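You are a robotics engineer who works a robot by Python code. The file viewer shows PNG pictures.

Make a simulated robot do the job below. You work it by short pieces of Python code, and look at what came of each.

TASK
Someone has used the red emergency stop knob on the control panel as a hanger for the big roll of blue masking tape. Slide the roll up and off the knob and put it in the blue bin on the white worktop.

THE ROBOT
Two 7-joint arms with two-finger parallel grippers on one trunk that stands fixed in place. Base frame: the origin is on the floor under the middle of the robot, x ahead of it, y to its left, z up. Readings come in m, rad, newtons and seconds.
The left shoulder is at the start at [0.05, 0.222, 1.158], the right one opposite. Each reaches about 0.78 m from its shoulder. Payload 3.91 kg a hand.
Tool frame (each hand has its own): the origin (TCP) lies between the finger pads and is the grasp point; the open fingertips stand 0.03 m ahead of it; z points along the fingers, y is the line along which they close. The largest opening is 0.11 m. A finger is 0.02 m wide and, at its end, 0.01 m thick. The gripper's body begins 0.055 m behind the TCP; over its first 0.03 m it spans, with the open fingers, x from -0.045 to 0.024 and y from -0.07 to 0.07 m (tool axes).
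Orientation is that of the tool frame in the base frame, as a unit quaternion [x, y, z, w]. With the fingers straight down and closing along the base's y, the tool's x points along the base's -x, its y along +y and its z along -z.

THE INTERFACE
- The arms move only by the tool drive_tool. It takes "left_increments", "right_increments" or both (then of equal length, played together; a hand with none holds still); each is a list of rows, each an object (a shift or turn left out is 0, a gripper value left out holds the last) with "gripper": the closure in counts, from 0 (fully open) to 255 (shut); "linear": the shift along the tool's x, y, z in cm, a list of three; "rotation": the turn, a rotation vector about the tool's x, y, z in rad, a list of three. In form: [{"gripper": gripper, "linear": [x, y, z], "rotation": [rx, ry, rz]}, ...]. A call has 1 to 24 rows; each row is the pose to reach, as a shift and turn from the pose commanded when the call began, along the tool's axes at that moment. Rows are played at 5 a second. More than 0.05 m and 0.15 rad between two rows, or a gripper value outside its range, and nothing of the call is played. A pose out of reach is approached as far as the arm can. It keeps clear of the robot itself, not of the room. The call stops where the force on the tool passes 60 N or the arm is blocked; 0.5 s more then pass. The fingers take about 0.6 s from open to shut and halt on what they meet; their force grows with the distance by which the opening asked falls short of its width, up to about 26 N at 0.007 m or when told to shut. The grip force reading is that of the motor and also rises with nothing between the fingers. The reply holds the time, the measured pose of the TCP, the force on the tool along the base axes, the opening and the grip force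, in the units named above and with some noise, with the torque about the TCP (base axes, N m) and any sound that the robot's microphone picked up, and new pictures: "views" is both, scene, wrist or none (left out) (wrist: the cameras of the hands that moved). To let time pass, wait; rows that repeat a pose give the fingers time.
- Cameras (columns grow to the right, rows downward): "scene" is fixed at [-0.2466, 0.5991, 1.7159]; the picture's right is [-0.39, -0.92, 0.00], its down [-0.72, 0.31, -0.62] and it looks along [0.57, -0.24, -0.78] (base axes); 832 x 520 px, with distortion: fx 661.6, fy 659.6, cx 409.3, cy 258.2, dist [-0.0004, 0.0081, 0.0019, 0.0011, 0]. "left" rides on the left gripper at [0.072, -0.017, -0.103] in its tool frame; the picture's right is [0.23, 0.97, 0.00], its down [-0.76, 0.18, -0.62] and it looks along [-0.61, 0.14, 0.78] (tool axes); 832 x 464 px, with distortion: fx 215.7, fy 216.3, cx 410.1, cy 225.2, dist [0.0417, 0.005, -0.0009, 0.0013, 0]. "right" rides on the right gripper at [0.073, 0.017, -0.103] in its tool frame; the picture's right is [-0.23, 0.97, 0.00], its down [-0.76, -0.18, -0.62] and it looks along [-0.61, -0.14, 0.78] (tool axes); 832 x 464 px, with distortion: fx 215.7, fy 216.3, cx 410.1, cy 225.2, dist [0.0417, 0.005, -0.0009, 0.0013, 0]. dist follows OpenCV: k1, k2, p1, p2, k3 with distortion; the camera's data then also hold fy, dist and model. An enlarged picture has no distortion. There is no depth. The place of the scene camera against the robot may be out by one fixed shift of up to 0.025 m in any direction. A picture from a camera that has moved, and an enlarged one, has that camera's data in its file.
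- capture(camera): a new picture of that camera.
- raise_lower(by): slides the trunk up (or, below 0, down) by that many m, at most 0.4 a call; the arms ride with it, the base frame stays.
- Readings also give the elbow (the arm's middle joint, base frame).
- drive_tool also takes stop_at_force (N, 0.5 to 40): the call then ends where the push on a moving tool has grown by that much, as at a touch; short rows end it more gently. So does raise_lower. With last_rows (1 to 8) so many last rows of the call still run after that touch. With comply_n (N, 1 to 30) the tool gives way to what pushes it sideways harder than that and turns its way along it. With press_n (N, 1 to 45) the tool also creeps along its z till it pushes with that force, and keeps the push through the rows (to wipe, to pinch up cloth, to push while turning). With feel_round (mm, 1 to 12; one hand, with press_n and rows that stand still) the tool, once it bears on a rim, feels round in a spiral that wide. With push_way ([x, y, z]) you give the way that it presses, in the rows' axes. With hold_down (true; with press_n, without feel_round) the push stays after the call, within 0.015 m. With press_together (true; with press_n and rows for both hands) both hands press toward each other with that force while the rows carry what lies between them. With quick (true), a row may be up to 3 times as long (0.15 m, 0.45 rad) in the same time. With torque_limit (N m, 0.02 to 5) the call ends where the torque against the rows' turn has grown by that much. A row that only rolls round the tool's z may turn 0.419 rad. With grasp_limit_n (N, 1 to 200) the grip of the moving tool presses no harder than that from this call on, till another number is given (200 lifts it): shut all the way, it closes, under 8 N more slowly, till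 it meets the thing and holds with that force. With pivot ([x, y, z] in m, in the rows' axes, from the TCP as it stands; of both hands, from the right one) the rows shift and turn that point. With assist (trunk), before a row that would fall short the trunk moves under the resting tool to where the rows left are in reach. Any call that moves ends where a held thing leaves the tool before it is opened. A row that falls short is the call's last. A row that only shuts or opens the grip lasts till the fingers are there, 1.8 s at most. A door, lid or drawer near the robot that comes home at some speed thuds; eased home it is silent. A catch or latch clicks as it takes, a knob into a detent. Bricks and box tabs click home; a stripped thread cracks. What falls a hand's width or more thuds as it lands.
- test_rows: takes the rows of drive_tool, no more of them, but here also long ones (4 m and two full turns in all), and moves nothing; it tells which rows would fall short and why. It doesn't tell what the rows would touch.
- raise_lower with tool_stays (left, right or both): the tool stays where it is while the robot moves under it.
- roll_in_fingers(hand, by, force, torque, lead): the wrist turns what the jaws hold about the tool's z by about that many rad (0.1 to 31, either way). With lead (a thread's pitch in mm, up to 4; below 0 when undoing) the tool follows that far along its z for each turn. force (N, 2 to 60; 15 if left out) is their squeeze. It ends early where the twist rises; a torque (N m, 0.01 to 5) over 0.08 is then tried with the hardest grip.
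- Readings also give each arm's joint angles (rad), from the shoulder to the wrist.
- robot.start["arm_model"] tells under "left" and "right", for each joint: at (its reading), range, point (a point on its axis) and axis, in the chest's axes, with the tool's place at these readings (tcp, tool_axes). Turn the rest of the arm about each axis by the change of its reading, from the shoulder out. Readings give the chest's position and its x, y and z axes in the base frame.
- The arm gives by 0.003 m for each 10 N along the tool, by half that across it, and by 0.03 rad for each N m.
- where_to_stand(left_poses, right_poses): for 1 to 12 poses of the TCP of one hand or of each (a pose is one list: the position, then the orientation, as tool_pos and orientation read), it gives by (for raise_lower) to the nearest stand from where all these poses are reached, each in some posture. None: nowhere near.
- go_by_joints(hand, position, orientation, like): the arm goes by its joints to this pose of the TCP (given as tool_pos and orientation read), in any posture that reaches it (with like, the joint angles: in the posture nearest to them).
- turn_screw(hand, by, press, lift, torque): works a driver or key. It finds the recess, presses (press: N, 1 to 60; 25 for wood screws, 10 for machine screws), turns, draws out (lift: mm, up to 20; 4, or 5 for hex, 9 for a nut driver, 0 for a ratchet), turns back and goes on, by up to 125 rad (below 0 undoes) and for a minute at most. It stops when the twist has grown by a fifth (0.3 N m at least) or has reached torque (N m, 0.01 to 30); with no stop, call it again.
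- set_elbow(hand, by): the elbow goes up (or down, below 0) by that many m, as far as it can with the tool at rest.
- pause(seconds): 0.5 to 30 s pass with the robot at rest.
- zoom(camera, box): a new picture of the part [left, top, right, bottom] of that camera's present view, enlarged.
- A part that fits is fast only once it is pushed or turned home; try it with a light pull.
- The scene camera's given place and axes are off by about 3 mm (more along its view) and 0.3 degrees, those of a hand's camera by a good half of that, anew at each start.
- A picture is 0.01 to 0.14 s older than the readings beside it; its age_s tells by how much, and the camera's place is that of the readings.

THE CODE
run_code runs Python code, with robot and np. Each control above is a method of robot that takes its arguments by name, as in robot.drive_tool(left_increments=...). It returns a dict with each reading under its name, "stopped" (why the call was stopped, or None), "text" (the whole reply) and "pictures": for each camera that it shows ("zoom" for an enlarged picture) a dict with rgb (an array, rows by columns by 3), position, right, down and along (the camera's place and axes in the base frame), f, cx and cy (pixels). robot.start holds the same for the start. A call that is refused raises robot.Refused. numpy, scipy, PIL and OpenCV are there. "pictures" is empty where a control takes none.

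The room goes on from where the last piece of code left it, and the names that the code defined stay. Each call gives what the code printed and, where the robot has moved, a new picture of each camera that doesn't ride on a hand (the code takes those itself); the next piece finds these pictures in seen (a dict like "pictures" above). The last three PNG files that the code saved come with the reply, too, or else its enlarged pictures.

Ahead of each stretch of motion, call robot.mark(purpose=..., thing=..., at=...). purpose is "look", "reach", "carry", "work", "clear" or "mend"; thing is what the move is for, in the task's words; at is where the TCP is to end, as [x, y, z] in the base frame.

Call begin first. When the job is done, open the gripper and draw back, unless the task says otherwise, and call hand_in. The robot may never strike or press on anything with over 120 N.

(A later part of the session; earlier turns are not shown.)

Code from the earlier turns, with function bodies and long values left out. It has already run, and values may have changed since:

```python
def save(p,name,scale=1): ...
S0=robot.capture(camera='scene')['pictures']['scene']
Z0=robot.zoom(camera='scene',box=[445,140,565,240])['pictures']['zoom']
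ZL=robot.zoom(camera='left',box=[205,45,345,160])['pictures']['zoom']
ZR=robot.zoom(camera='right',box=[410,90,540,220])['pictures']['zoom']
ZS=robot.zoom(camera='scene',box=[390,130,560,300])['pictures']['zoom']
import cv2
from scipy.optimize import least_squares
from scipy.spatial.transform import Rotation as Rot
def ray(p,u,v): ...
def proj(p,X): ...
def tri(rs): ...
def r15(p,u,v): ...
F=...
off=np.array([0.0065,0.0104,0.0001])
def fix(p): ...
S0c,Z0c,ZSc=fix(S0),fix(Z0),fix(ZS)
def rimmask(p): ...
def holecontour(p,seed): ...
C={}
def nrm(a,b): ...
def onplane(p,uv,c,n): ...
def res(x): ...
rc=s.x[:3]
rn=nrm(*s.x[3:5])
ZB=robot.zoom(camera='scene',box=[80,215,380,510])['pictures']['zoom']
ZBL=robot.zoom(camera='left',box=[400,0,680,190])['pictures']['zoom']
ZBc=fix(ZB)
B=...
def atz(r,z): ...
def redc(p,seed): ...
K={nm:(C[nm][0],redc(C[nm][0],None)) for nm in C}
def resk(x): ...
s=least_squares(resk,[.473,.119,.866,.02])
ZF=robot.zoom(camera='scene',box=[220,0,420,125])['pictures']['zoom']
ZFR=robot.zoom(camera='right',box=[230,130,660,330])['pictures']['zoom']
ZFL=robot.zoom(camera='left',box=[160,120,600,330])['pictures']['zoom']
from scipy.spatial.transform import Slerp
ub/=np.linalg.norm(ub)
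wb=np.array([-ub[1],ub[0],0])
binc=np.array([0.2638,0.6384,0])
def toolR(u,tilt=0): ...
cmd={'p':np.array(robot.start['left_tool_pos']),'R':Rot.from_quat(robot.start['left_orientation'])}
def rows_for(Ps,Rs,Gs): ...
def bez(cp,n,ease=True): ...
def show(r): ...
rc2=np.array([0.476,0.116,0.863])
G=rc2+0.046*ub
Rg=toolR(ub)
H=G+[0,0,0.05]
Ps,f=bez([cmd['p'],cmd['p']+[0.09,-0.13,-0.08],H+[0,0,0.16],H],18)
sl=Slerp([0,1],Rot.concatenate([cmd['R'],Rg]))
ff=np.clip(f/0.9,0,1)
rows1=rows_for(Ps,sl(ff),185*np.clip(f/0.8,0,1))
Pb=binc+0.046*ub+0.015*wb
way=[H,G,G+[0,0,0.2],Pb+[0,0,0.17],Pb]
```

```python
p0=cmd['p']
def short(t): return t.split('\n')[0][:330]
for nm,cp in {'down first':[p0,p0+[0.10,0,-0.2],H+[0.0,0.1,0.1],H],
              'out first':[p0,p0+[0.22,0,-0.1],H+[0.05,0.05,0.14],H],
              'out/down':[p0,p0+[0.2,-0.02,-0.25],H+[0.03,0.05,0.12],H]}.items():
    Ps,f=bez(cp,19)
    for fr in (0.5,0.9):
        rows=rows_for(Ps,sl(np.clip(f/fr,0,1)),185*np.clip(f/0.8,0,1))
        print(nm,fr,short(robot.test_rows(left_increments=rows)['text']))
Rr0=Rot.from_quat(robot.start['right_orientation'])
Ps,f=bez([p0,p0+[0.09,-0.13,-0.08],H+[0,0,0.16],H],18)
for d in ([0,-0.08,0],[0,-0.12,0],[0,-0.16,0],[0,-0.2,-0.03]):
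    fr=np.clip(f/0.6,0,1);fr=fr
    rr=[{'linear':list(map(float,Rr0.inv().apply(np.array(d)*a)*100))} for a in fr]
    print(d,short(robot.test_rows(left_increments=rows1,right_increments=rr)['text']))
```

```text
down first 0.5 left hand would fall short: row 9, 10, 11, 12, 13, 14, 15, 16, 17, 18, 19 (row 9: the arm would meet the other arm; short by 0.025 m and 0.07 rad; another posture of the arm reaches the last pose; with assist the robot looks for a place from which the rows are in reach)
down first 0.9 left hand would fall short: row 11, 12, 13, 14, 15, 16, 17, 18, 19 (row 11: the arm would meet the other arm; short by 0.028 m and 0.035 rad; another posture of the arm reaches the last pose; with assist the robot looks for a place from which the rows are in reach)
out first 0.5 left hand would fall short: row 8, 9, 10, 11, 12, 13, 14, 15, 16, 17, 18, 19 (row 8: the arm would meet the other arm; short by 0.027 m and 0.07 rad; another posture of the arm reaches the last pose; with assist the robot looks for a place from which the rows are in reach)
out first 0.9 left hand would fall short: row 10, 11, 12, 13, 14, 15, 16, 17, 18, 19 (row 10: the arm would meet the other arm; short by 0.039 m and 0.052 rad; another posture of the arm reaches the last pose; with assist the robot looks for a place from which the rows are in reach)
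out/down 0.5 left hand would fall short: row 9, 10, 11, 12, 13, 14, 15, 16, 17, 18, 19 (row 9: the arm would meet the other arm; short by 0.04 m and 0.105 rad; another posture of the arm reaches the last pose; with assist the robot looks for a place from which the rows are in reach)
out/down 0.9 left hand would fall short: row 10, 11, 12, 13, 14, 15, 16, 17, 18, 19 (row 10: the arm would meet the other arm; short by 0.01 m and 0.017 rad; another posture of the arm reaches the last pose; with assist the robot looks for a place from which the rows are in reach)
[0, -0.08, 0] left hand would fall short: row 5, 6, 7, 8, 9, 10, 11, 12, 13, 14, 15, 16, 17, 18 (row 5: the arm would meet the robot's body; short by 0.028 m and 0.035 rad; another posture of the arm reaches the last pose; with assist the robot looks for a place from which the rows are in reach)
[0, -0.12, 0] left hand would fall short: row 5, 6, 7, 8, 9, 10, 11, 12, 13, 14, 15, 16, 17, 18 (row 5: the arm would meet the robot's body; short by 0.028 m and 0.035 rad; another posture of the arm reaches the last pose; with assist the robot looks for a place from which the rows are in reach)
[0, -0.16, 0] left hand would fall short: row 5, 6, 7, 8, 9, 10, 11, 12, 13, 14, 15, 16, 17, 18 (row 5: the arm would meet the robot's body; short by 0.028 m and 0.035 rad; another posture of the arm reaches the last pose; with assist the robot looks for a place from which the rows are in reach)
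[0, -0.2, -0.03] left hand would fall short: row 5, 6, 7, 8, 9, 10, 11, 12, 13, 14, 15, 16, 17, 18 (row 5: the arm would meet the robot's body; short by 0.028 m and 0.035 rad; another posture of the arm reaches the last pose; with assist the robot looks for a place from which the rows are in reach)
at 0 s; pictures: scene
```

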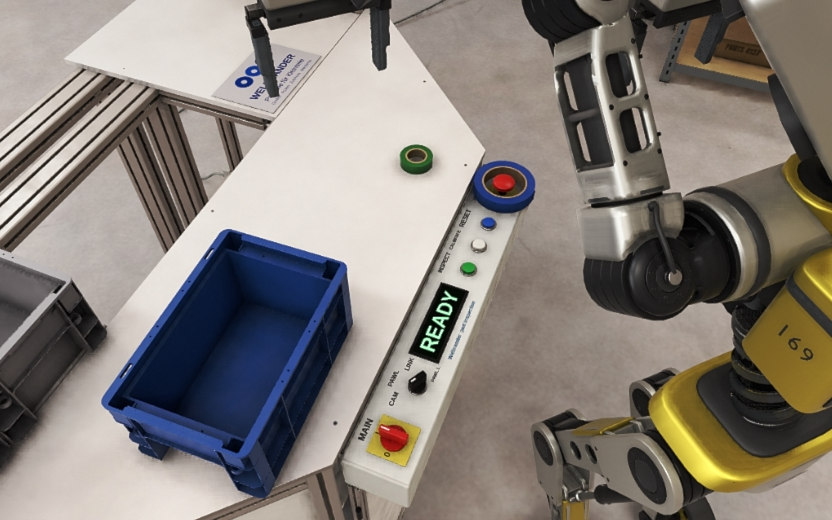

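```python
AM=robot.start['arm_model']['left'];chest=np.array(robot.start['chest position'])
qa=np.array(AM['at']);rng=np.array(AM['range'])
print(np.array(AM['tool_axes']))
def fk(q,M=AM):
    Rr=Rot.identity();t=np.zeros(3);pts=[]
    for i in range(7):
        p=np.array(M['point'][i]);a=np.array(M['axis'][i]);a=a/np.linalg.norm(a)
        pts.append(Rr.apply(p)+t+chest)
        Ri=Rot.from_rotvec(a*(q[i]-M['at'][i]))
        t=Rr.apply(p-Ri.apply(p))+t;Rr=Rr*Ri
    return Rr.apply(M['tcp'])+t+chest,Rr*Rot.from_matrix(np.array(M['tool_axes']).T),np.array(pts)
def ik(P,R_,q0,elb=None,w=0.02):
    def r(q):
        p,Rq,pts=fk(q)
        e=[(p-P)*10,(R_.inv()*Rq).as_rotvec()*3,(q-q0)*1e-3]
        if elb is not None:e.append((pts[3]-elb)*w*10)
        return np.concatenate(e)
    s=least_squares(r,np.clip(q0,rng[:,0]+.02,rng[:,1]-.02),bounds=(rng[:,0]+.01,rng[:,1]-.01))
    p,Rq,pts=fk(s.x);return s.x,np.linalg.norm(p-P),pts
H1=G+[0,0,0.10]
for nm,P in (('H1',H1),('G',G),('over bin',Pb+[0,0,0.16]),('bin',Pb)):
  print(nm)
  for elb in ([0.3,0.15,1.35],[0.3,0.25,1.35],[0.28,0.35,1.3],[0.25,0.42,1.2],[0.15,0.5,1.2]):
    q,e,pts=ik(P,Rg,np.array([1.8,0.4,1.0,1.3,0.5,1.2,1.5]),np.array(elb));print(q,round(e,4),pts[3],pts[5])
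```

```text
[[-1.      0.0004 -0.0001]
 [ 0.0004  1.      0.0006]
 [ 0.0001  0.0006 -1.    ]]
H1
[ 2.1177 -0.3914  2.5556  1.5048  1.1997  1.1048  2.992 ] 0.1134 [0.2983 0.1189 1.2877] [0.5046 0.2504 1.1343]
[ 2.1177 -0.3914  2.5556  1.5048  1.1997  1.1048  2.992 ] 0.1134 [0.2983 0.1189 1.2877] [0.5046 0.2504 1.1343]
[ 2.1177 -0.3914  2.5556  1.5048  1.1997  1.1048  2.992 ] 0.1134 [0.2983 0.1189 1.2877] [0.5046 0.2503 1.1342]
[ 2.1176 -0.3914  2.5556  1.5048  1.1997  1.1048  2.992 ] 0.1134 [0.2983 0.1189 1.2877] [0.5046 0.2503 1.1342]
[ 2.1177 -0.3914  2.5556  1.5048  1.1997  1.1048  2.992 ] 0.1134 [0.2983 0.1189 1.2877] [0.5046 0.2503 1.1342]
G
[ 1.8619 -0.3914  2.5556  1.3883  1.3201  0.9641  2.992 ] 0.1022 [0.3235 0.1189 1.2209] [0.5105 0.2345 1.0338]
[ 1.8619 -0.3914  2.5556  1.3883  1.3201  0.9641  2.992 ] 0.1022 [0.3235 0.1189 1.2209] [0.5105 0.2345 1.0338]
[ 1.8619 -0.3914  2.5556  1.3883  1.3201  0.9641  2.992 ] 0.1022 [0.3235 0.1189 1.2209] [0.5105 0.2345 1.0337]
[ 1.8618 -0.3914  2.5556  1.3882  1.3201  0.9641  2.992 ] 0.1022 [0.3235 0.1189 1.2208] [0.5105 0.2344 1.0337]
[ 1.8618 -0.3914  2.5556  1.3882  1.3201  0.9641  2.992 ] 0.1022 [0.3235 0.1189 1.2208] [0.5105 0.2344 1.0337]
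over bin
[2.1329 0.3166 1.7549 1.3552 0.9587 1.3669 2.401 ] 0.0001 [0.2872 0.3336 1.301 ] [0.3076 0.6177 1.254 ]
[2.1772 0.3255 1.7956 1.355  0.899  1.3316 2.4282] 0.0 [0.2802 0.3359 1.3101] [0.3076 0.6178 1.254 ]
[2.158  0.3218 1.778  1.3546 0.925  1.3469 2.4162] 0.0 [0.2833 0.3349 1.3062] [0.3076 0.6178 1.254 ]
[1.605  0.3476 1.2683 1.3544 1.6023 1.8619 2.2549] 0.0 [0.324  0.3416 1.1719] [0.3076 0.6179 1.254 ]
[ 2.7333  0.5901  2.2955  1.354  -0.0465  1.0857  2.992 ] 0.0001 [0.1581 0.4003 1.3707] [0.3076 0.6179 1.254 ]
bin
[1.8986 0.4371 2.064  1.3895 1.1024 1.0396 2.3369] 0.0001 [0.3024 0.3642 1.2321] [0.3076 0.6177 1.094 ]
[1.9892 0.4849 2.1398 1.3893 0.9564 0.9565 2.3965] 0.0001 [0.2889 0.3759 1.2506] [0.3076 0.6178 1.094 ]
[2.0613 0.5282 2.199  1.389  0.8268 0.8954 2.4585] 0.0 [0.2762 0.3862 1.2635] [0.3076 0.6178 1.094 ]
[2.0453 0.5186 2.1863 1.3887 0.8562 0.9085 2.4439] 0.0 [0.2791 0.3839 1.2608] [0.3076 0.6179 1.094 ]
[ 2.4327  0.8128  2.4754  1.3885 -0.0462  0.7322  2.992 ] 0.0 [0.1903 0.4469 1.2949] [0.3076 0.6179 1.094 ]
at 0 s; pictures: none, as the robot has not moved
```

```python
rs=np.random.RandomState(0)
def allsol(P,R_,n=40):
    out=[]
    for i in range(n):
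        q0=rng[:,0]+(rng[:,1]-rng[:,0])*rs.rand(7)
        q,e,pts=ik(P,R_,q0)
        if e<1e-3 and (R_.inv()*fk(q)[1]).magnitude()<.01: out.append((q,pts))
    out.sort(key=lambda t:t[0][2]);return out
for nm,P in (('H1',H1),('bin',Pb)):
    print(nm)
    for q,pts in allsol(P,Rg,50): print(q,pts[3])
```

```text
H1
[ 2.1618  0.0712 -2.5556  1.3703 -0.6278  0.9935 -1.6469] [0.3075 0.2324 1.3087]
[ 2.1441  0.097  -2.5149  1.3706  2.459  -1.013   1.5253] [0.3096 0.2394 1.3044]
[ 2.0267  0.2231 -2.2802  1.3706  2.1826 -1.1425  1.6619] [0.3204 0.2733 1.2743]
[ 2.0228  0.2261 -2.2733  1.3702 -0.9661  1.1467 -1.4769] [0.3207 0.2741 1.2732]
[ 1.942   0.2834 -2.131   1.3702 -1.1059  1.2327 -1.422 ] [0.3256 0.2892 1.2521]
[ 1.827   0.3384 -1.9416  1.3702 -1.2705  1.35   -1.373 ] [0.3304 0.3035 1.2224]
[ 1.7911  0.3505 -1.8843  1.3702 -1.3168  1.3856 -1.3627] [0.3315 0.3066 1.2132]
[ 1.789   0.3511 -1.881   1.3702 -1.3194  1.3876 -1.3621] [0.3316 0.3068 1.2126]
[ 1.6821  0.3742 -1.714   1.3702 -1.4484  1.4916 -1.3423] [0.3339 0.3127 1.1854]
[ 1.3323  0.3315 -1.1697  1.3707  1.2766 -1.8317  1.7703] [0.3322 0.3018 1.0964]
[ 1.2985  0.3168 -1.1146  1.3707  1.23   -1.8663  1.7584] [0.3312 0.298  1.0876]
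[ 1.1752  0.2422 -0.9042  1.3707  1.0341 -1.9971  1.6929] [0.3259 0.2785 1.0552]
[ 1.1752  0.2422 -0.9042  1.3707  1.0341 -1.9971  1.6929] [0.3259 0.2785 1.0552]
[ 1.1752  0.2422 -0.9042  1.3707  1.0341 -1.9971  1.6929] [0.3259 0.2785 1.0552]
[ 1.1752  0.2422 -0.9042  1.3707  1.0341 -1.9971  1.6929] [0.3259 0.2785 1.0552]
[ 1.1752  0.2422 -0.9042  1.3707  1.0341 -1.9971  1.6929] [0.3259 0.2785 1.0552]
[ 1.1752  0.2422 -0.9042  1.3707  1.0341 -1.9971  1.6929] [0.3259 0.2785 1.0552]
[ 1.1751  0.2419 -0.9039  1.3702 -2.1079  1.9971 -1.4491] [0.326  0.2784 1.0552]
[ 1.1751  0.2419 -0.9039  1.3702 -2.1079  1.9971 -1.4491] [0.326  0.2784 1.0552]
[ 1.1751  0.2419 -0.9039  1.3702 -2.1079  1.9971 -1.4491] [0.326  0.2784 1.0552]
[ 1.1751  0.2419 -0.9039  1.3702 -2.1079  1.9971 -1.4491] [0.326  0.2784 1.0552]
bin
[ 2.5706  1.7782 -2.5556  1.3889  1.3986 -1.5443  0.5224] [0.0377 0.5157 1.1051]
[ 2.0782  1.691  -2.2128  1.3885 -1.6035  1.4249 -2.6072] [0.0395 0.5196 1.1366]
[ 1.5689  1.6657 -1.7796  1.3885 -1.5316  1.3635 -2.6074] [0.0422 0.5203 1.1526]
[ 1.3321  1.6634 -1.5714  1.3885 -1.5044  1.3405 -2.6086] [0.0436 0.5204 1.1585]
[ 0.8212  1.6753 -1.126   1.3889  1.7    -1.2881  0.5279] [0.0473 0.5201 1.172 ]
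[ 0.772   1.678  -1.0842  1.3889  1.7073 -1.2821  0.5271] [0.0478 0.52   1.1735]
[ 0.7561  1.6786 -1.0706  1.3885 -1.4318  1.2802 -2.6151] [0.048  0.52   1.1739]
[ 0.7396  1.6796 -1.0568  1.3885 -1.4293  1.2781 -2.6154] [0.0482 0.5199 1.1745]
[ 0.7007  1.6821 -1.0243  1.3885 -1.4231  1.273  -2.6161] [0.0486 0.5199 1.1757]
[ 0.697   1.6827 -1.0213  1.3889  1.7191 -1.2724  0.5257] [0.0486 0.5199 1.1759]
[ 0.6457  1.6864 -0.9789  1.3889  1.7278 -1.2654  0.5245] [0.0492 0.5197 1.1777]
[ 0.4928  1.7008 -0.8563  1.389   1.7577 -1.2414  0.5201] [0.0514 0.5193 1.1837]
[ 0.434   1.708  -0.811   1.389   1.7712 -1.2306  0.5179] [0.0525 0.519  1.1864]
[-0.8604  2.4561 -0.7719  1.3889 -2.7957 -0.7581 -0.4039] [0.2285 0.4213 1.2902]
[ 0.3227  1.7247 -0.7294  1.389   1.8011 -1.2073  0.5125] [0.0549 0.5183 1.1922]
[-0.5683  2.2042 -0.5848  1.389   2.7433 -0.767   0.0773] [0.1553 0.4685 1.2887]
[-0.5164  2.1576 -0.5594  1.3886 -0.5164  0.7922 -2.9919] [0.1429 0.4758 1.2839]
[-0.5162  2.1574 -0.5593  1.3886 -0.5168  0.7923 -2.9917] [0.1429 0.4759 1.2839]
[ 0.0022  1.8102 -0.5443  1.389   1.9421 -1.1038  0.4774] [0.0681 0.5138 1.2173]
[-0.1602  1.1476  0.499   1.3892  1.0909 -1.7851  0.4408] [0.0503 0.4975 1.0418]
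[-0.1035  1.1038  0.5095  1.3887 -2.1172  1.8298 -2.7271] [0.0555 0.4924 1.0303]
[-0.0543  1.0628  0.5241  1.3892  0.9599 -1.8707  0.3871] [0.061  0.4871 1.0199]
[ 0.1054  0.9228  0.5935  1.3892  0.7174 -1.9971  0.2658] [0.0855 0.4663 0.9886]
[ 0.8998  0.3793  1.1935  1.3892 -0.7734 -1.9716 -0.6555] [0.2668 0.3497 0.9948]
[1.0642 0.3307 1.3363 1.3889 2.1358 1.8417 2.3749] [0.2939 0.3373 1.0271]
[1.1266 0.3183 1.3909 1.3889 2.0551 1.7878 2.3428] [0.3023 0.3341 1.041 ]
[ 1.2138  0.3062  1.4674  1.3891 -1.1944 -1.7093 -0.8353] [0.3121 0.3309 1.0615]
[1.3466 0.3007 1.5845 1.3889 1.7909 1.5841 2.2676] [0.3224 0.3295 1.0945]
[1.3492 0.3008 1.5868 1.3889 1.788  1.5816 2.267 ] [0.3226 0.3295 1.0951]
[1.5946 0.3299 1.8024 1.3889 1.504  1.3398 2.2488] [0.3264 0.337  1.1586]
[1.8324 0.4073 2.0081 1.3889 1.199  1.1033 2.3048] [0.3103 0.3568 1.2173]
[ 2.0758  0.5373  2.2109  1.389  -2.3427 -0.8838 -0.6686] [0.2734 0.3883 1.2659]
[ 2.3012  0.7014  2.3848  1.389  -2.8464 -0.7507 -0.3714] [0.2235 0.4247 1.2916]
[ 2.4326  0.8125  2.4753  1.3888 -0.0459  0.732   2.992 ] [0.1904 0.4468 1.2949]
[ 2.5279  0.8967  2.5328  1.3891  2.8521 -0.75    0.0087] [0.1663 0.4619 1.2917]
[ 2.5699  0.9344  2.5556  1.3891  2.7503 -0.7657  0.0731] [0.1559 0.4681 1.2889]
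[ 2.5699  0.9344  2.5556  1.3891  2.7503 -0.7657  0.0731] [0.1559 0.4681 1.2889]
at 0 s; pictures: none, as the robot has not moved
```

```python
def segd(p,a,b):
    t=np.clip((p-a)@(b-a)/((b-a)@(b-a)),0,1);return np.linalg.norm(p-a-t*(b-a))
qs=np.array(robot.start['left_joint angles'])
def simq(q,P,verbose=False):
    dev=0
    for t in np.linspace(0,1,11):
        p,R_,pts=fk(qs+(q-qs)*t);dev=max(dev,segd(p,p0,P))
        if verbose:print(round(t,1),p,R_.apply([0,0,1]),pts[3],pts[5])
    return dev
for seed in ([1.2,.25,-.95,1.37,-2.05,1.95,-1.44],[1.33,.33,-1.17,1.37,-1.86,1.83,-1.37],[1.68,.37,-1.71,1.37,-1.45,1.49,-1.34],[1.33,.33,-1.17,1.37,1.28,-1.83,1.77]):
    q,e,pts=ik(H1,Rg,np.array(seed));print(q,simq(q,H1))
simq(ik(H1,Rg,np.array([1.33,.33,-1.17,1.37,-1.86,1.83,-1.37]))[0],H1,True)
# rows with the tool leaning forward on the way, so that the elbow can pass underneath
for mid,lean in (([0.55,0.38,1.1],0.7),([0.6,0.35,1.15],0.9),([0.62,0.3,1.05],0.9),([0.5,0.42,1.15],1.1),([0.7,0.3,1.1],1.0)):
    mid=np.array(mid)
    Rm=Rot.from_rotvec([0,-lean,0])*cmd['R']
    print(mid,lean,short(robot.test_rows(left_increments=rows_for([mid,np.array([0.62,0.1,1.08]),H1],[Rm,Rm,Rg],[0,0,0]))['text']))
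```

```text
[ 1.2042  0.2629 -0.9553  1.3702 -2.057   1.9655 -1.4298] 0.32527308677460937
[ 1.3333  0.3316 -1.1713  1.3702 -1.8637  1.8306 -1.3713] 0.3546588374224579
[ 1.6809  0.3743 -1.7123  1.3702 -1.4497  1.4927 -1.3422] 0.4380853658905752
[ 1.3325  0.3315 -1.1699  1.3707  1.2768 -1.8316  1.7703] 0.47333055975182414
0.0 [0.3392 0.4608 1.3077] [-0.0012 -0.0006 -1.    ] [0.2656 0.216  1.3638] [0.3394 0.4609 1.4977]
0.1 [0.253  0.4877 1.3359] [-0.3371  0.1479 -0.9298] [0.2821 0.2269 1.3453] [0.317  0.4596 1.5126]
0.2 [0.1816 0.466  1.3876] [-0.6511  0.1356 -0.7468] [0.297  0.2367 1.3249] [0.3053 0.4403 1.5295]
0.3 [0.1453 0.3999 1.4443] [-0.8542 -0.0273 -0.5192] [0.3103 0.2454 1.3025] [0.3076 0.4051 1.543 ]
0.4 [0.154  0.3036 1.4841] [-0.8992 -0.2849 -0.3322] [0.3218 0.2533 1.278 ] [0.3248 0.3577 1.5472]
0.5 [0.2047 0.1976 1.4873] [-0.7932 -0.5521 -0.257 ] [0.3313 0.2608 1.2515] [0.3554 0.3025 1.5362]
0.6 [0.2832 0.104  1.4435] [-0.5899 -0.7398 -0.3236] [0.3383 0.2681 1.223 ] [0.3953 0.2446 1.505 ]
0.7 [0.369  0.0408 1.3545] [-0.3641 -0.7808 -0.5078] [0.3424 0.2755 1.1927] [0.4382 0.1891 1.451 ]
0.8 [0.4425 0.0179 1.2335] [-0.1793 -0.6493 -0.7391] [0.343  0.2835 1.1611] [0.4766 0.1412 1.3739]
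0.9 [0.4906 0.0353 1.1003] [-0.0633 -0.3678 -0.9277] [0.3397 0.2922 1.1288] [0.5027 0.1052 1.2766]
1.0 [0.5095 0.0845 0.975 ] [-0. -0. -1.] [0.3322 0.3018 1.0966] [0.5095 0.0844 1.165 ]
[0.55 0.38 1.1 ] 0.7 left hand would fall short: row 2, 3 (row 2: the arm would meet the other arm; short by 0.208 m and 0.0 rad; another posture of the arm reaches the last pose; with assist the robot looks for a place from which the rows are in reach)
[0.6  0.35 1.15] 0.9 left hand would fall short: row 2, 3 (row 2: the arm would meet the other arm; short by 0.205 m and 0.0 rad; another posture of the arm reaches the last pose; with assist the robot looks for a place from which the rows are in reach)
[0.62 0.3  1.05] 0.9 left hand would fall short: row 1, 2, 3 (row 1: the arm would meet the other arm; short by 0.043 m and 0.087 rad; another posture of the arm reaches the last pose; with assist the robot looks for a place from which the rows are in reach)
[0.5  0.42 1.15] 1.1 left hand would fall short: row 2, 3 (row 2: the arm would meet the robot's body; short by 0.258 m and 0.0 rad; another posture of the arm reaches the last pose; with assist the robot looks for a place from which the rows are in reach)
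[0.7 0.3 1.1] 1.0 left hand would fall short: row 1, 2, 3 (row 1: the arm would meet the other arm; short by 0.006 m and 0.017 rad; another posture of the arm reaches the last pose; with assist the robot looks for a place from which the rows are in reach)
at 0 s; pictures: scene
```

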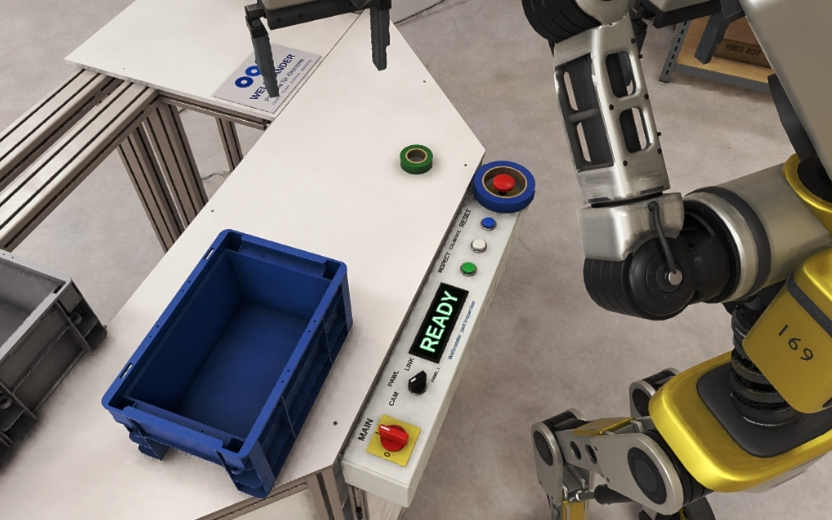

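```python
H1=G+[0,0,0.115]
q,e,pts=ik(H1,Rg,np.array([1.6,0.37,-1.55,1.37,-1.58,1.62,-1.34]));qH=q.copy();print(q,e,pts[3])
Ps,f=bez([G,G+[0,0,0.25],Pb+[0.08,-0.15,0.2],Pb+[0,0,0.17]],12)
for P in list(Ps)+[Pb+[0,0,.08],Pb]:
    q,e,pts=ik(P,Rg,q);print(P,q,round(e,4),pts[3])
```

```text
[ 1.5979  0.3789 -1.534   1.3672 -1.5554  1.6217 -1.3368] 4.893191624112097e-10 [0.3348 0.3138 1.1651]
[0.5092 0.0854 0.8954] [ 1.4444  0.3711 -1.6143  1.3424 -1.6657  1.4574 -1.3468] 0.0 [0.3333 0.3116 1.1199]
[0.5058 0.0961 0.9441] [ 1.5235  0.4198 -1.5741  1.407  -1.6096  1.5414 -1.3383] 0.0 [0.3307 0.3254 1.1434]
[0.4946 0.1305 1.0001] [ 1.6142  0.5355 -1.5241  1.5086 -1.5376  1.6417 -1.351 ] 0.0 [0.3169 0.357  1.1691]
[0.4768 0.184  1.0414] [ 1.6817  0.7005 -1.4823  1.614  -1.478   1.7264 -1.4015] 0.0 [0.2897 0.3989 1.185 ]
[0.4557 0.2457 1.0673] [ 1.7263  0.8827 -1.4512  1.6945 -1.4402  1.7953 -1.4936] 0.0 [0.2525 0.4396 1.1907]
[0.4331 0.3103 1.0823] [ 1.7562  1.0641 -1.4294  1.7373 -1.4269  1.8535 -1.626 ] 0.0 [0.2094 0.4729 1.1892]
[0.4093 0.376  1.0897] [ 1.7763  1.2328 -1.4159  1.737  -1.44    1.902  -1.7946] 0.0 [0.1652 0.4965 1.1836]
[0.3845 0.4416 1.0915] [ 1.7893  1.3787 -1.4092  1.6918 -1.479   1.9383 -1.9924] 0.0 [0.1247 0.5106 1.1763]
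[0.3586 0.5063 1.0887] [ 1.796   1.4938 -1.4069  1.6026 -1.5391  1.9583 -2.2096] 0.0 [0.0917 0.5174 1.1693]
[0.3342 0.5632 1.0829] [ 1.7966  1.5683 -1.4065  1.4867 -1.6046  1.9595 -2.4142] 0.0 [0.0702 0.5198 1.1644]
[0.3156 0.6023 1.0769] [ 1.7944  1.6052 -1.4067  1.3861 -1.6535  1.9498 -2.5617] 0.0 [0.0595 0.5203 1.1619]
[0.3076 0.6178 1.074 ] [ 1.7929  1.617  -1.4071  1.3415 -1.6732  1.9432 -2.6217] 0.0 [0.0561 0.5204 1.1611]
[0.3076 0.6178 0.984 ] [ 1.6736  1.6864 -1.6008  1.4105 -1.5938  1.64   -2.6026] 0.0 [0.0366 0.5201 1.1546]
[0.3076 0.6178 0.904 ] [ 1.5596  1.6655 -1.7715  1.3885 -1.5305  1.3626 -2.6074] 0.0 [0.0423 0.5203 1.1528]
at 0 s; pictures: none, as the robot has not moved
```

```python
robot.mark(purpose='reach',thing='big roll of blue masking tape',at=[float(v) for v in G])
try:
    r=robot.go_by_joints(hand='left',position=[float(v) for v in H1],orientation=[float(v) for v in Rg.as_quat()],like=[float(v) for v in qH])
    show(r)
    L1=robot.capture(camera='left')['pictures']['left'];R1=robot.capture(camera='right')['pictures']['right']
    save(L1,'L1.png',1.5);save(R1,'R1.png',1.5)
except robot.Refused as e: print('refused',e)
```

```text
{'stopped': None, 'clock': 5.7, 'left_tool_pos': [0.5089, 0.0837, 0.991], 'left_orientation': [-0.398, 0.917, 0.0, -0.001], 'left_wrist_force': [-0.2, 0.6, 0.2], 'left_moment': [-0.03, 0.0, 0.02], 'left_opening': 0.1098, 'left_grip_force': 0.0, 'left_joint angles': [1.576, 0.377, -1.504, 1.36, -1.578, 1.639, -1.339], 'left_elbow': [0.3353, 0.314, 1.1621], 'chest position': [0.0011, -0.0, 1.1571]}
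[]
at 6 s; pictures: scene, L1.png, R1.png
```

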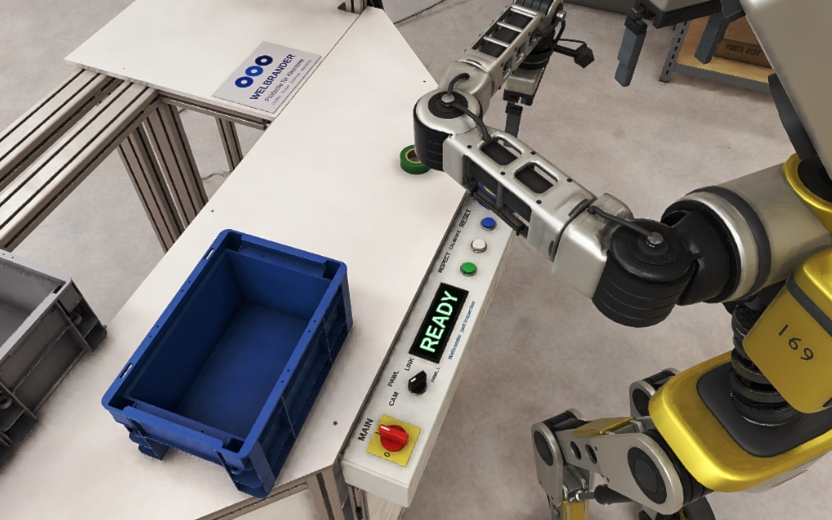

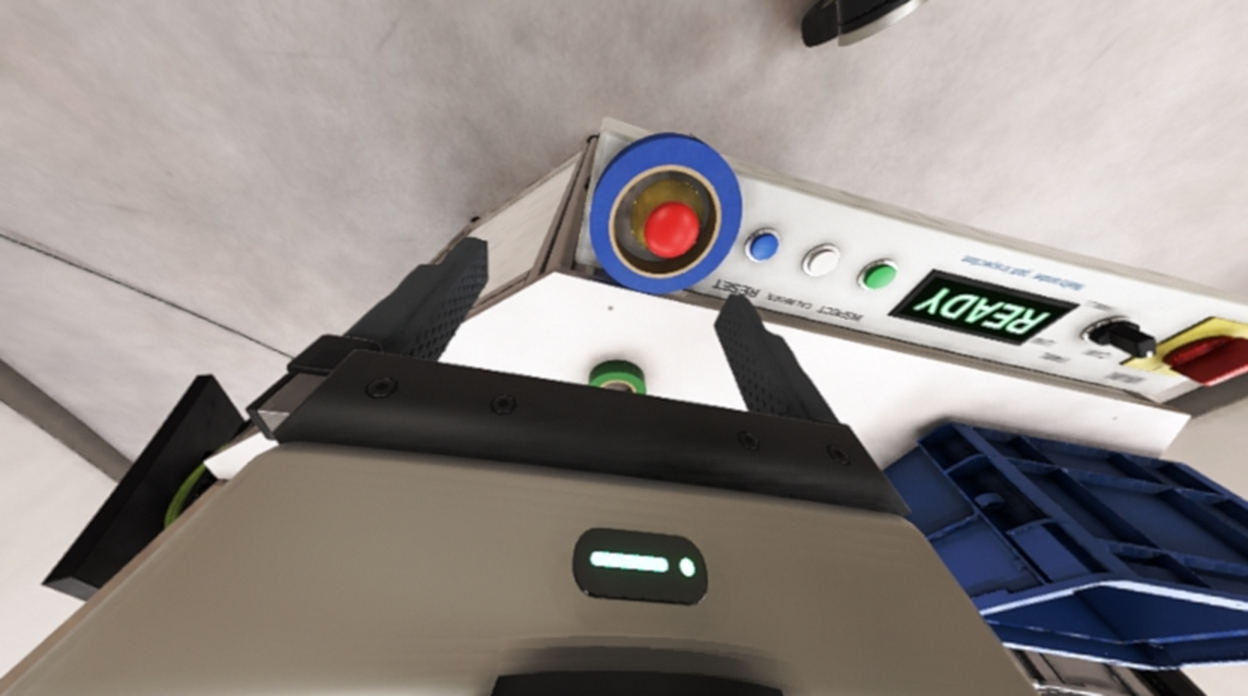

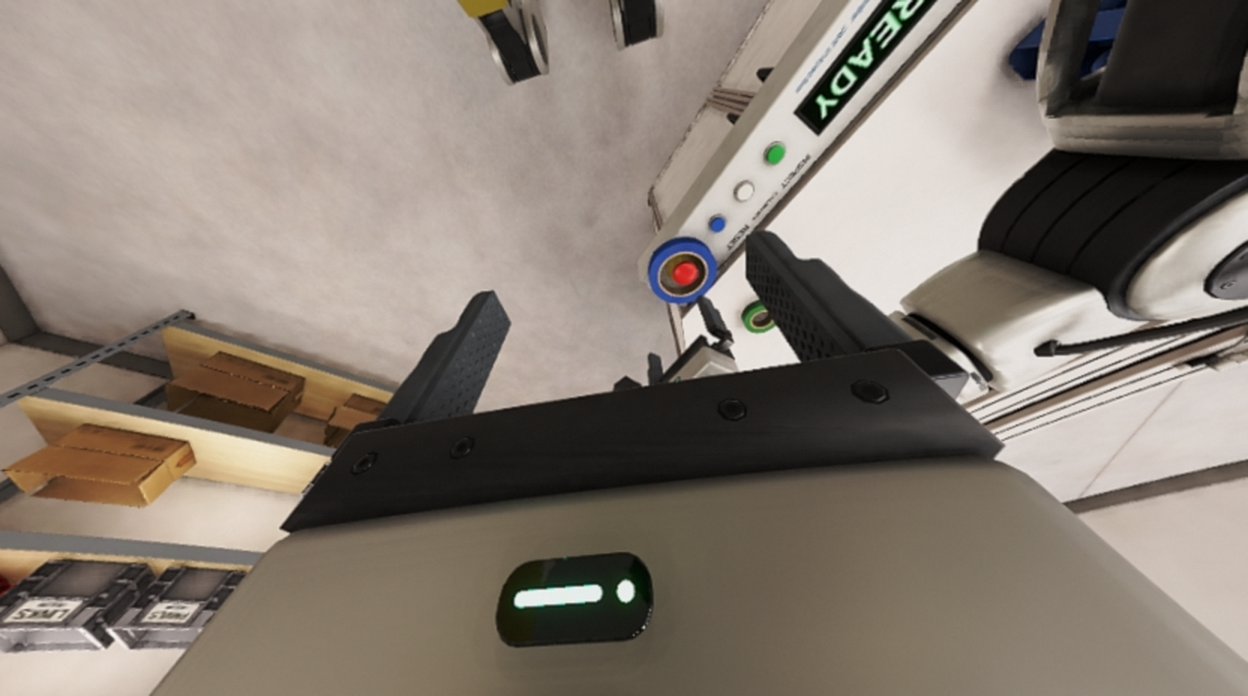

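```python
ZL1=robot.zoom(camera='left',box=[370,70,520,210])['pictures']['zoom']
ZH=robot.zoom(camera='scene',box=[470,0,630,140])['pictures']['zoom']
save(ZL1,'ZL1.png',1.5);save(ZH,'ZH.png',1.5)
sd=tuple(map(float,proj(ZL1,rc)[0]))
C['ZL1']=(ZL1,)+holecontour(ZL1,sd)
K['ZL1']=(ZL1,redc(ZL1,None))
s=least_squares(res,[.474,.116,.864,0,0,.04],loss='soft_l1',f_scale=.0005);print('roll all',s.x,np.std(s.fun))
s2=least_squares(resk,[.473,.119,.866,.02]);print('knob all',s2.x,np.std(s2.fun))
def circ(p,uv,z):
    X=onplane(p,uv,np.array([0,0,z]),np.array([0,0,1.]))[:,:2]
    s=least_squares(lambda x:np.linalg.norm(X-x[:2],axis=1)-x[2],[*X.mean(0),.03],loss='soft_l1',f_scale=.0005);return s.x,np.std(s.fun)
for z in (0.86,0.863,0.866):
    print(z,[ (nm,circ(C[nm][0],C[nm][1],z)[0]) for nm in C])
    print('  knob',circ(ZL1,K['ZL1'][1],z))
# fingertip corners as the hand camera sees them, in the tool frame
Pt=np.array(r['left_tool_pos']);Rt=Rot.from_quat(r['left_orientation'])
Rs0=Rot.from_quat(robot.start['left_orientation']);Ps0=np.array(robot.start['left_tool_pos'])
for uv in ((454,156),(455,229),(931,259),(897,319)):
    o,d=r15(ZFL,*uv);o=Rs0.inv().apply(o-Ps0);d=Rs0.inv().apply(d)
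    print(o+d*(0.03-o[2])/d[2])
```

```text
roll all [ 0.4812  0.1133  0.8571 -0.0118 -0.0001  0.0411] 0.0013978603759381757
knob all [0.4775 0.1175 0.8591 0.0209] 0.0016299050708198004
0.86 [('ZL', array([0.4781, 0.1145, 0.0413])), ('ZR', array([0.478 , 0.1162, 0.0419])), ('Z0', array([0.4786, 0.1145, 0.0411])), ('ZL1', array([0.4825, 0.1123, 0.0405]))]
  knob (array([0.4791, 0.1169, 0.02  ]), np.float64(0.0003543169851222866))
0.863 [('ZL', array([0.477 , 0.1163, 0.0411])), ('ZR', array([0.4763, 0.1158, 0.0416])), ('Z0', array([0.4761, 0.1163, 0.0409])), ('ZL1', array([0.4823, 0.1112, 0.0399]))]
  knob (array([0.479 , 0.1157, 0.0198]), np.float64(0.000349766567733724))
0.866 [('ZL', array([0.4758, 0.1181, 0.0409])), ('ZR', array([0.4746, 0.1155, 0.0414])), ('Z0', array([0.4736, 0.118 , 0.0408])), ('ZL1', array([0.4822, 0.11  , 0.0394]))]
  knob (array([0.4789, 0.1145, 0.0195]), np.float64(0.00034521706640682344))
[ 0.0096 -0.0572  0.03  ]
[-0.0084 -0.0572  0.03  ]
[0.0088 0.054  0.03  ]
[-0.0096  0.0533  0.03  ]
at 6 s; pictures: ZL1.png, ZH.png
```

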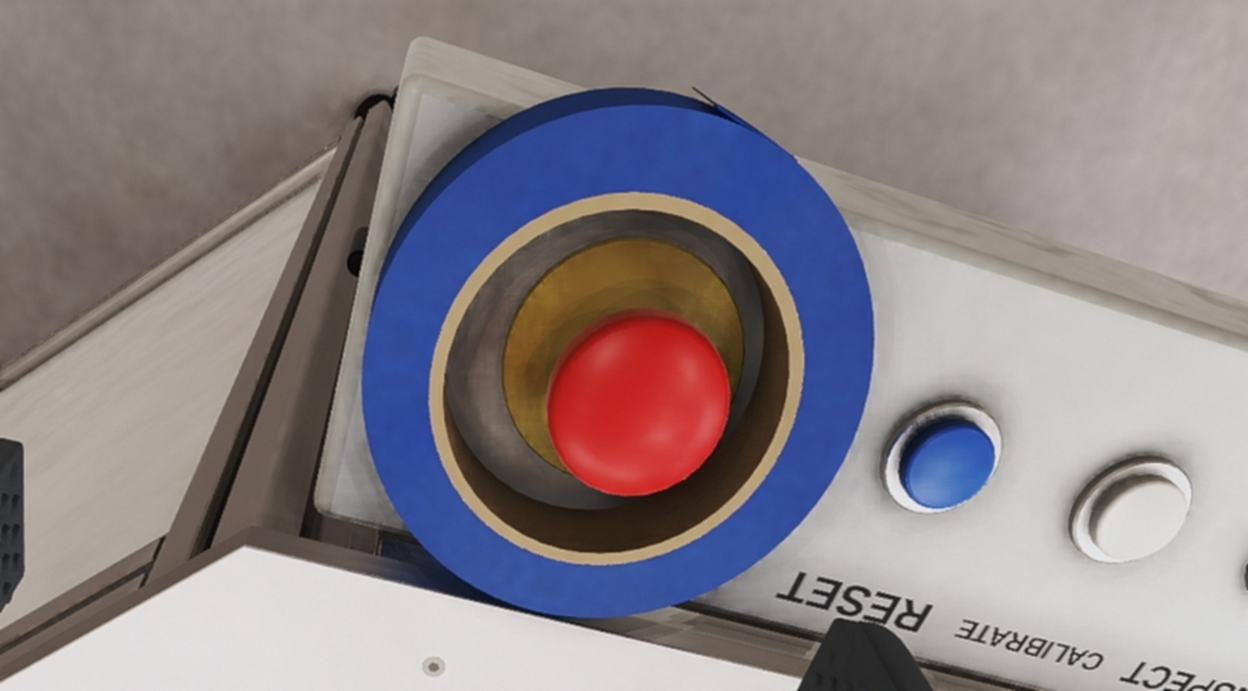

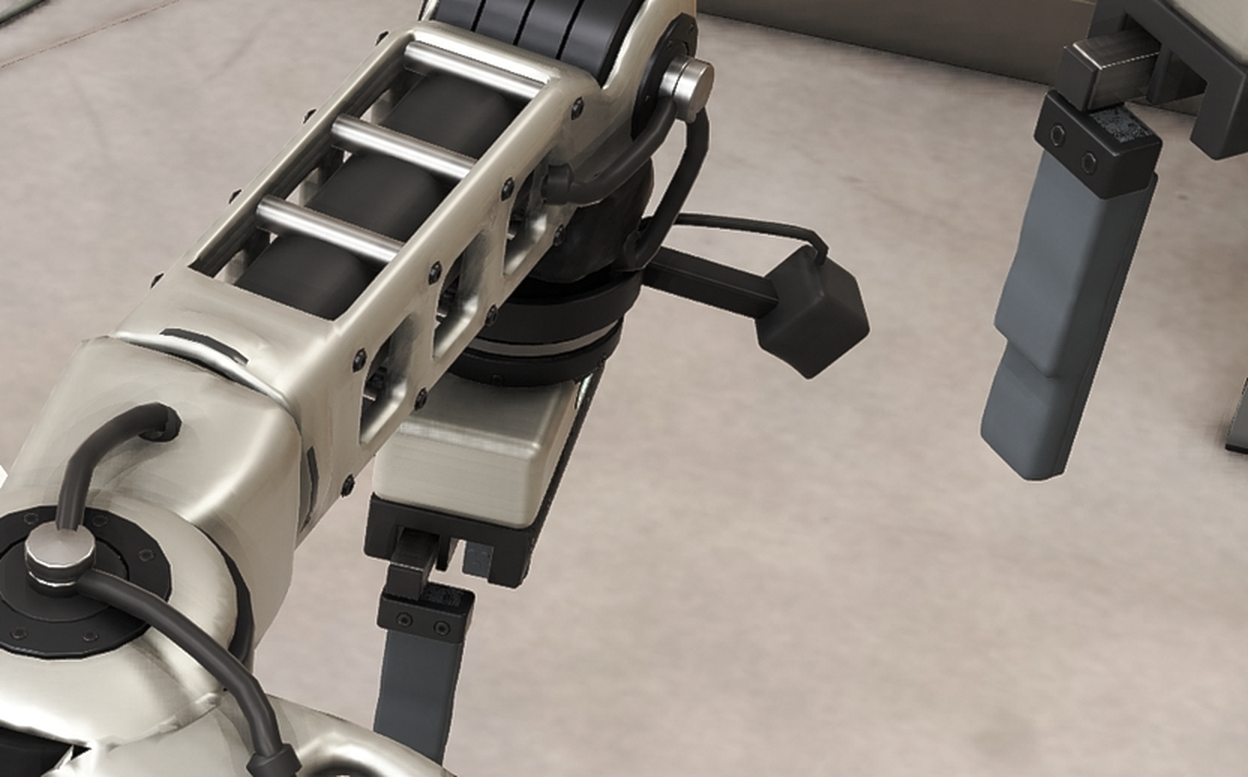

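```python
F1={'blue':(947,463),'white':(1139,517),'screw':(433,666),'corner':(245,546)}
def pert(p,x):
    # x: shift (3) and turn (3) in the camera's own axes
    A=np.stack([p['right'],p['down'],p['along']],1);q=dict(p)
    q['position']=np.array(p['position'])+A@x[:3]
    A2=A@Rot.from_rotvec(x[3:]).as_matrix();q['right'],q['down'],q['along']=A2.T
    return q
def u15(uv): return (np.array(uv,float)+.5)/1.5-.5
names=['blue','white','green','screw','corner','disp']
bn=['h1','h2','h3','h4','h5','h6','ledgehole']
X0=[tri([r15(ZL,*F[k][0]),r15(ZR,*F[k][1])])[0] for k in names]+[tri([r15(ZBL,*B[k][0]),r15(ZBc,*B[k][1])])[0] for k in bn]
tips=[((454,156),(1,-1)),((455,229),(-1,-1)),((931,259),(1,1)),((897,319),(-1,1))]
extra=[]   # further left views: (picture, contour)
def ba(x):
    xl,xr,xs=x[:6],x[6:12],x[12:18];c=x[18:21];rad=x[21];hw,tz=x[22:24];X=x[24:].reshape(-1,3);e=[]
    e+=[xl[:3]/.002,xl[3:]/.003,xr[:3]/.002,xr[3:]/.003,xs[:3]/.015,xs[3:]/.005,[(tz-.03)/.001]]
    zl,zr,zs,zl1,zbl,zb,zfl=pert(ZL,xl),pert(ZR,xr),pert(ZS,xs),pert(ZL1,xl),pert(ZBL,xl),pert(ZB,xs),pert(ZFL,xl)
    for i,k in enumerate(names):
        e+=[(proj(zl,X[i])[0]-u15(F[k][0]))/1.5,(proj(zr,X[i])[0]-u15(F[k][1]))/1.5,(proj(zs,X[i])[0]-u15(F[k][2]))/1.5]
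        if k in F1:e.append((proj(zl1,X[i])[0]-u15(F1[k]))/2.5)
    for i,k in enumerate(bn):
        e+=[(proj(zbl,X[6+i])[0]-u15(B[k][0]))/1.5,(proj(zb,X[6+i])[0]-u15(B[k][1]))/1.5]
    for uv,(sx,sy) in tips:
        e.append((proj(zfl,Ps0+Rs0.apply([sx*hw,sy*.055,tz]))[0]-u15(uv))/1.5)
    for p,cn in [(zl,C['ZL'][1]),(zr,C['ZR'][1]),(pert(Z0,xs),C['Z0'][1]),(zl1,C['ZL1'][1])]+[(pert(a,xl),b) for a,b in extra]:
        cn=cn[::max(1,len(cn)//12)]
        e.append((np.linalg.norm(onplane(p,cn,c,np.array([0,0,1.]))-c,axis=1)-rad)/.001)
    return np.concatenate(e)
x0=np.r_[np.zeros(18),rc,.041,.009,.03,np.ravel(X0)]
sb=least_squares(ba,x0,x_scale=.001);xb=sb.x
print('rms',np.std(sb.fun));print('left',xb[:6],'right',xb[6:12],'scene',xb[12:18]);print('roll',xb[18:24])
for k,X in zip(names+bn,xb[24:].reshape(-1,3)):print(k,X)
zl1=pert(ZL1,xb[:6]);zt=xb[20]
print('core outer',circ(zl1,C['ZL1'][1],zt),'knob',circ(zl1,K['ZL1'][1],zt+.003))
print('core inner',[np.linalg.norm(atz(r15(zl1,*uv),zt)-xb[18:21]) for uv in ((444,400),(790,365),(635,209),(600,552))])
print('outer',[np.linalg.norm(atz(r15(zl1,*uv),zt)-xb[18:21]) for uv in ((363,385),(874,330),(650,104),(600,617))])
# roll's height from the inner bottom edge
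for h in (.022,.024,.026,.028,.03): print(h,[round(float(np.linalg.norm((atz(r15(zl1,*uv),zt-h)-xb[18:21])[:2])),4) for uv in ((585,509),(764,330),(500,480),(700,465))])
```

```text
rms 0.39461212684307007
left [ 0.0012  0.0007  0.0004 -0.0004  0.004  -0.0012] right [ 0.0003 -0.0001  0.0039 -0.0007 -0.0014  0.0001] scene [-0.0124  0.003  -0.0023  0.0017 -0.0021 -0.002 ]
roll [0.4813 0.1156 0.8555 0.0415 0.0091 0.0293]
blue [0.4176 0.1789 0.8379]
white [0.3786 0.2175 0.8384]
green [0.3397 0.2567 0.839 ]
screw [0.553  0.1592 0.8507]
corner [0.5752 0.1064 0.8504]
disp [0.3336 0.3103 0.8331]
h1 [0.2334 0.5426 0.9955]
h2 [0.2217 0.5535 0.9955]
h3 [0.3607 0.6795 0.9958]
h4 [0.3492 0.6906 0.9956]
h5 [0.3052 0.7313 0.9957]
h6 [0.2934 0.7419 0.9959]
ledgehole [0.3776 0.5742 0.9802]
core outer (array([0.4813, 0.1159, 0.0413]), np.float64(0.00010135983880958846)) knob (array([0.4777, 0.1193, 0.0202]), np.float64(0.0003603193393385521))
core inner [np.float64(0.03736942064679305), np.float64(0.0382065642469005), np.float64(0.037772166147005445), np.float64(0.03759076254679447)]
outer [np.float64(0.05512405268008607), np.float64(0.05587697957686557), np.float64(0.055796538096672024), np.float64(0.05571353185430373)]
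0.022 [0.0368, 0.0377, 0.0371, 0.0365]
0.024 [0.0377, 0.0381, 0.0377, 0.0375]
0.026 [0.0387, 0.0385, 0.0383, 0.0384]
0.028 [0.0396, 0.039, 0.039, 0.0394]
0.03 [0.0405, 0.0395, 0.0396, 0.0403]
at 6 s; pictures: none, as the robot has not moved
```

```python
zh=pert(ZH,xb[12:18])
for uv in ((870,330),(810,378),(757,340),(810,247),(855,275)):
    o,d=r15(zh,*uv);o=Rt.inv().apply(o-Pt);d=Rt.inv().apply(d)
    print(uv,[o+d*(y-o[1])/d[1] for y in (-0.03,-0.017,-0.005)])
rc3=xb[18:21].copy()
G=rc3+0.0458*ub;G[2]=0.8665
cmd={'p':H1.copy(),'R':Rg}
H2=G+[0,0,0.042]
f=np.array([.08,.26,.5,.74,.92,1.])
Ps=[H1+(H2-H1)*a for a in f]
rows=rows_for(Ps,[Rg]*6,[50,110,165,185,185,185])
robot.mark(purpose='reach',thing='big roll of blue masking tape',at=[float(v) for v in G])
r=robot.drive_tool(left_increments=rows,views='wrist');cmd['p']=H2.copy();show(r)
L2=r['pictures']['left']
ZL2=robot.zoom(camera='left',box=[350,90,570,290])['pictures']['zoom'];save(ZL2,'ZL2.png',1.5)
```

```text
(870, 330) [array([ 0.0953, -0.03  , -0.1029]), array([ 0.0958, -0.017 , -0.1115]), array([ 0.0963, -0.005 , -0.1194])]
(810, 378) [array([ 0.0821, -0.03  , -0.0836]), array([ 0.0828, -0.017 , -0.0924]), array([ 0.0834, -0.005 , -0.1006])]
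(757, 340) [array([ 0.0649, -0.03  , -0.0924]), array([ 0.0658, -0.017 , -0.1011]), array([ 0.0666, -0.005 , -0.1091])]
(810, 247) [array([ 0.0736, -0.03  , -0.1251]), array([ 0.0744, -0.017 , -0.1333]), array([ 0.0751, -0.005 , -0.141 ])]
(855, 275) [array([ 0.0876, -0.03  , -0.1192]), array([ 0.0882, -0.017 , -0.1275]), array([ 0.0887, -0.005 , -0.1352])]
{'stopped': None, 'clock': 7.1, 'left_tool_pos': [0.5163, 0.0834, 0.9085], 'left_orientation': [-0.399, 0.917, 0.001, -0.002], 'left_wrist_force': [-0.4, -0.6, -0.6], 'left_moment': [-0.01, 0.0, -0.01], 'left_opening': 0.0302, 'left_grip_force': 0.2, 'left_joint angles': [1.443, 0.353, -1.571, 1.304, -1.672, 1.499, -1.368], 'left_elbow': [0.3349, 0.3089, 1.124], "left joints allow a turn about the tool's z of": [1.571, -4.363], 'chest position': [0.0011, -0.0, 1.1571]}
["left joints allow a turn about the tool's z of: [1.571, -4.363]"]
at 7 s; pictures: scene, ZL2.png
```

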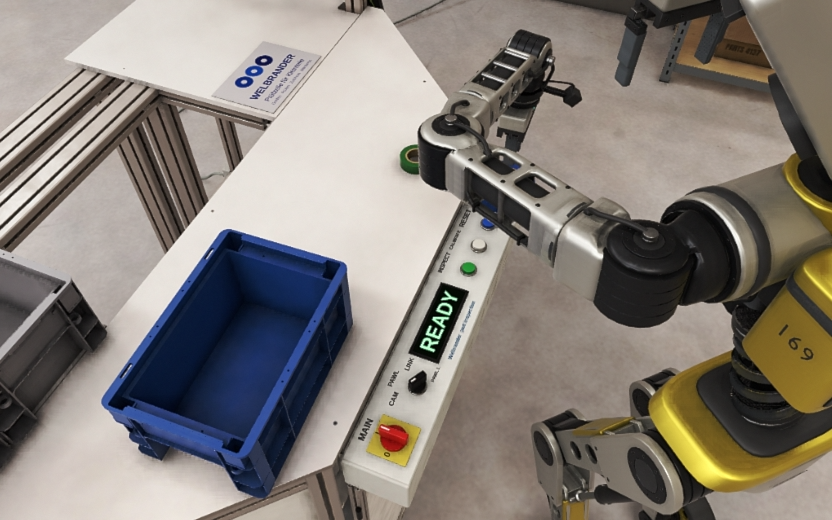

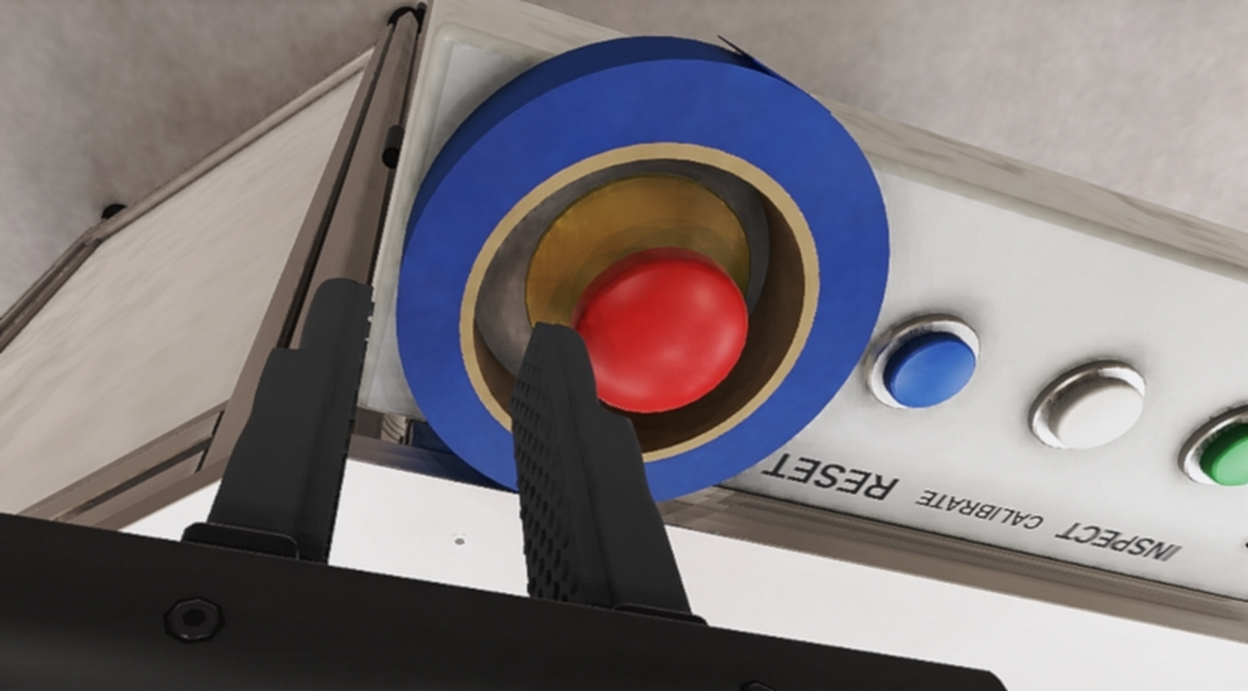

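```python
Pt=np.array(r['left_tool_pos']);Rt=Rot.from_quat(r['left_orientation'])
zl2=pert(ZL2,xb[:6])
pts=np.array([(460,330),(470,275),(500,228),(560,173),(660,142),(740,156),(800,210),(819,280),(805,345),(750,415),(680,455),(480,400)],float)
pts=(pts+.5)/1.5-.5
kp=redc(ZL2,None);kp=kp[kp[:,0]>605/1.5]
outp=(np.array([(398,310),(430,200),(540,92),(660,59),(780,83),(870,170),(889,250),(860,360),(760,455),(430,430)],float)+.5)/1.5-.5
def T(X): return Rt.inv().apply(np.array(X)-Pt)
for z in (.852,.8555,.859):
    c,sd=circ(zl2,pts,z);o,_=circ(zl2,outp,z);k,_=circ(zl2,kp,z+.003)
    print(z,'core',c,round(sd,4),T([*c[:2],z]),'outer',o,'knob',k,T([*k[:2],z+.003]))
for uv in ((372,286),(328,278),(536,323),(570,326),(514,390)):
    o,d=r15(zl2,*uv);o=T(o);d=Rt.inv().apply(d);print(uv,o+d*(0.0293-o[2])/d[2])
for uv in ((277,349),(630,418)):
    o,d=r15(zl2,*uv);o=T(o);d=Rt.inv().apply(d);print('step',uv,o+d*(0.009-o[0])/d[0])
print(robot.capture(camera='left')['pictures']['left']['position'],zl2['position'],ZL2['position'])
```

```text
0.852 core [0.4819 0.1169 0.0414] 0.0003 [-0.0013  0.0478  0.0567] outer [0.482  0.1163 0.0561] knob [0.4791 0.1198 0.0213] [-0.0015  0.0518  0.0537]
0.8555 core [0.4818 0.1148 0.0405] 0.0003 [0.0004 0.0465 0.0532] outer [0.4819 0.1142 0.0549] knob [0.4791 0.1176 0.0208] [0.0002 0.0504 0.0502]
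0.859 core [0.4817 0.1127 0.0396] 0.0002 [0.002  0.0451 0.0497] outer [0.4818 0.1121 0.0537] knob [0.479  0.1154 0.0204] [0.0019 0.0489 0.0467]
(372, 286) [ 0.0083 -0.0143  0.0293]
(328, 278) [ 0.008  -0.0225  0.0293]
(536, 323) [0.0079 0.0179 0.0293]
(570, 326) [0.0088 0.0245 0.0293]
(514, 390) [-0.0079  0.018   0.0293]
step (277, 349) [ 0.009  -0.0267 -0.0002]
step (630, 418) [0.009  0.0313 0.0002]
[0.4779 0.0195 1.0113] [0.4773 0.0208 1.0114] [0.4779 0.0195 1.0113]
at 7 s; pictures: none, as the robot has not moved
```

```python
G2=G+0.0004*ub
f=np.array([.15,.4,.65,.87,1.])
Ps=[H2+(G2-H2)*a for a in f]
r=robot.drive_tool(left_increments=rows_for(Ps,[Rg]*5,[194]*5),stop_at_force=4,views='wrist');show(r)
if not r['stopped']:cmd['p']=G2.copy()
ZL3=robot.zoom(camera='left',box=[350,110,590,320])['pictures']['zoom'];save(ZL3,'ZL3.png',1.5)
```

```text
{'stopped': None, 'clock': 9.2, 'left_tool_pos': [0.5136, 0.0837, 0.8671], 'left_orientation': [-0.398, 0.918, -0.001, 0.001], 'left_wrist_force': [0.6, 0.3, -0.4], 'left_moment': [0.0, 0.03, -0.01], 'left_opening': 0.0266, 'left_grip_force': 0.1, 'left_joint angles': [1.374, 0.342, -1.604, 1.272, -1.721, 1.421, -1.379], 'left_elbow': [0.3314, 0.3026, 1.0999], "left joints allow a turn about the tool's z of": [1.571, -4.363], 'chest position': [0.0011, -0.0, 1.1571]}
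["left joints allow a turn about the tool's z of: [1.571, -4.363]"]
at 9 s; pictures: scene, ZL3.png
```

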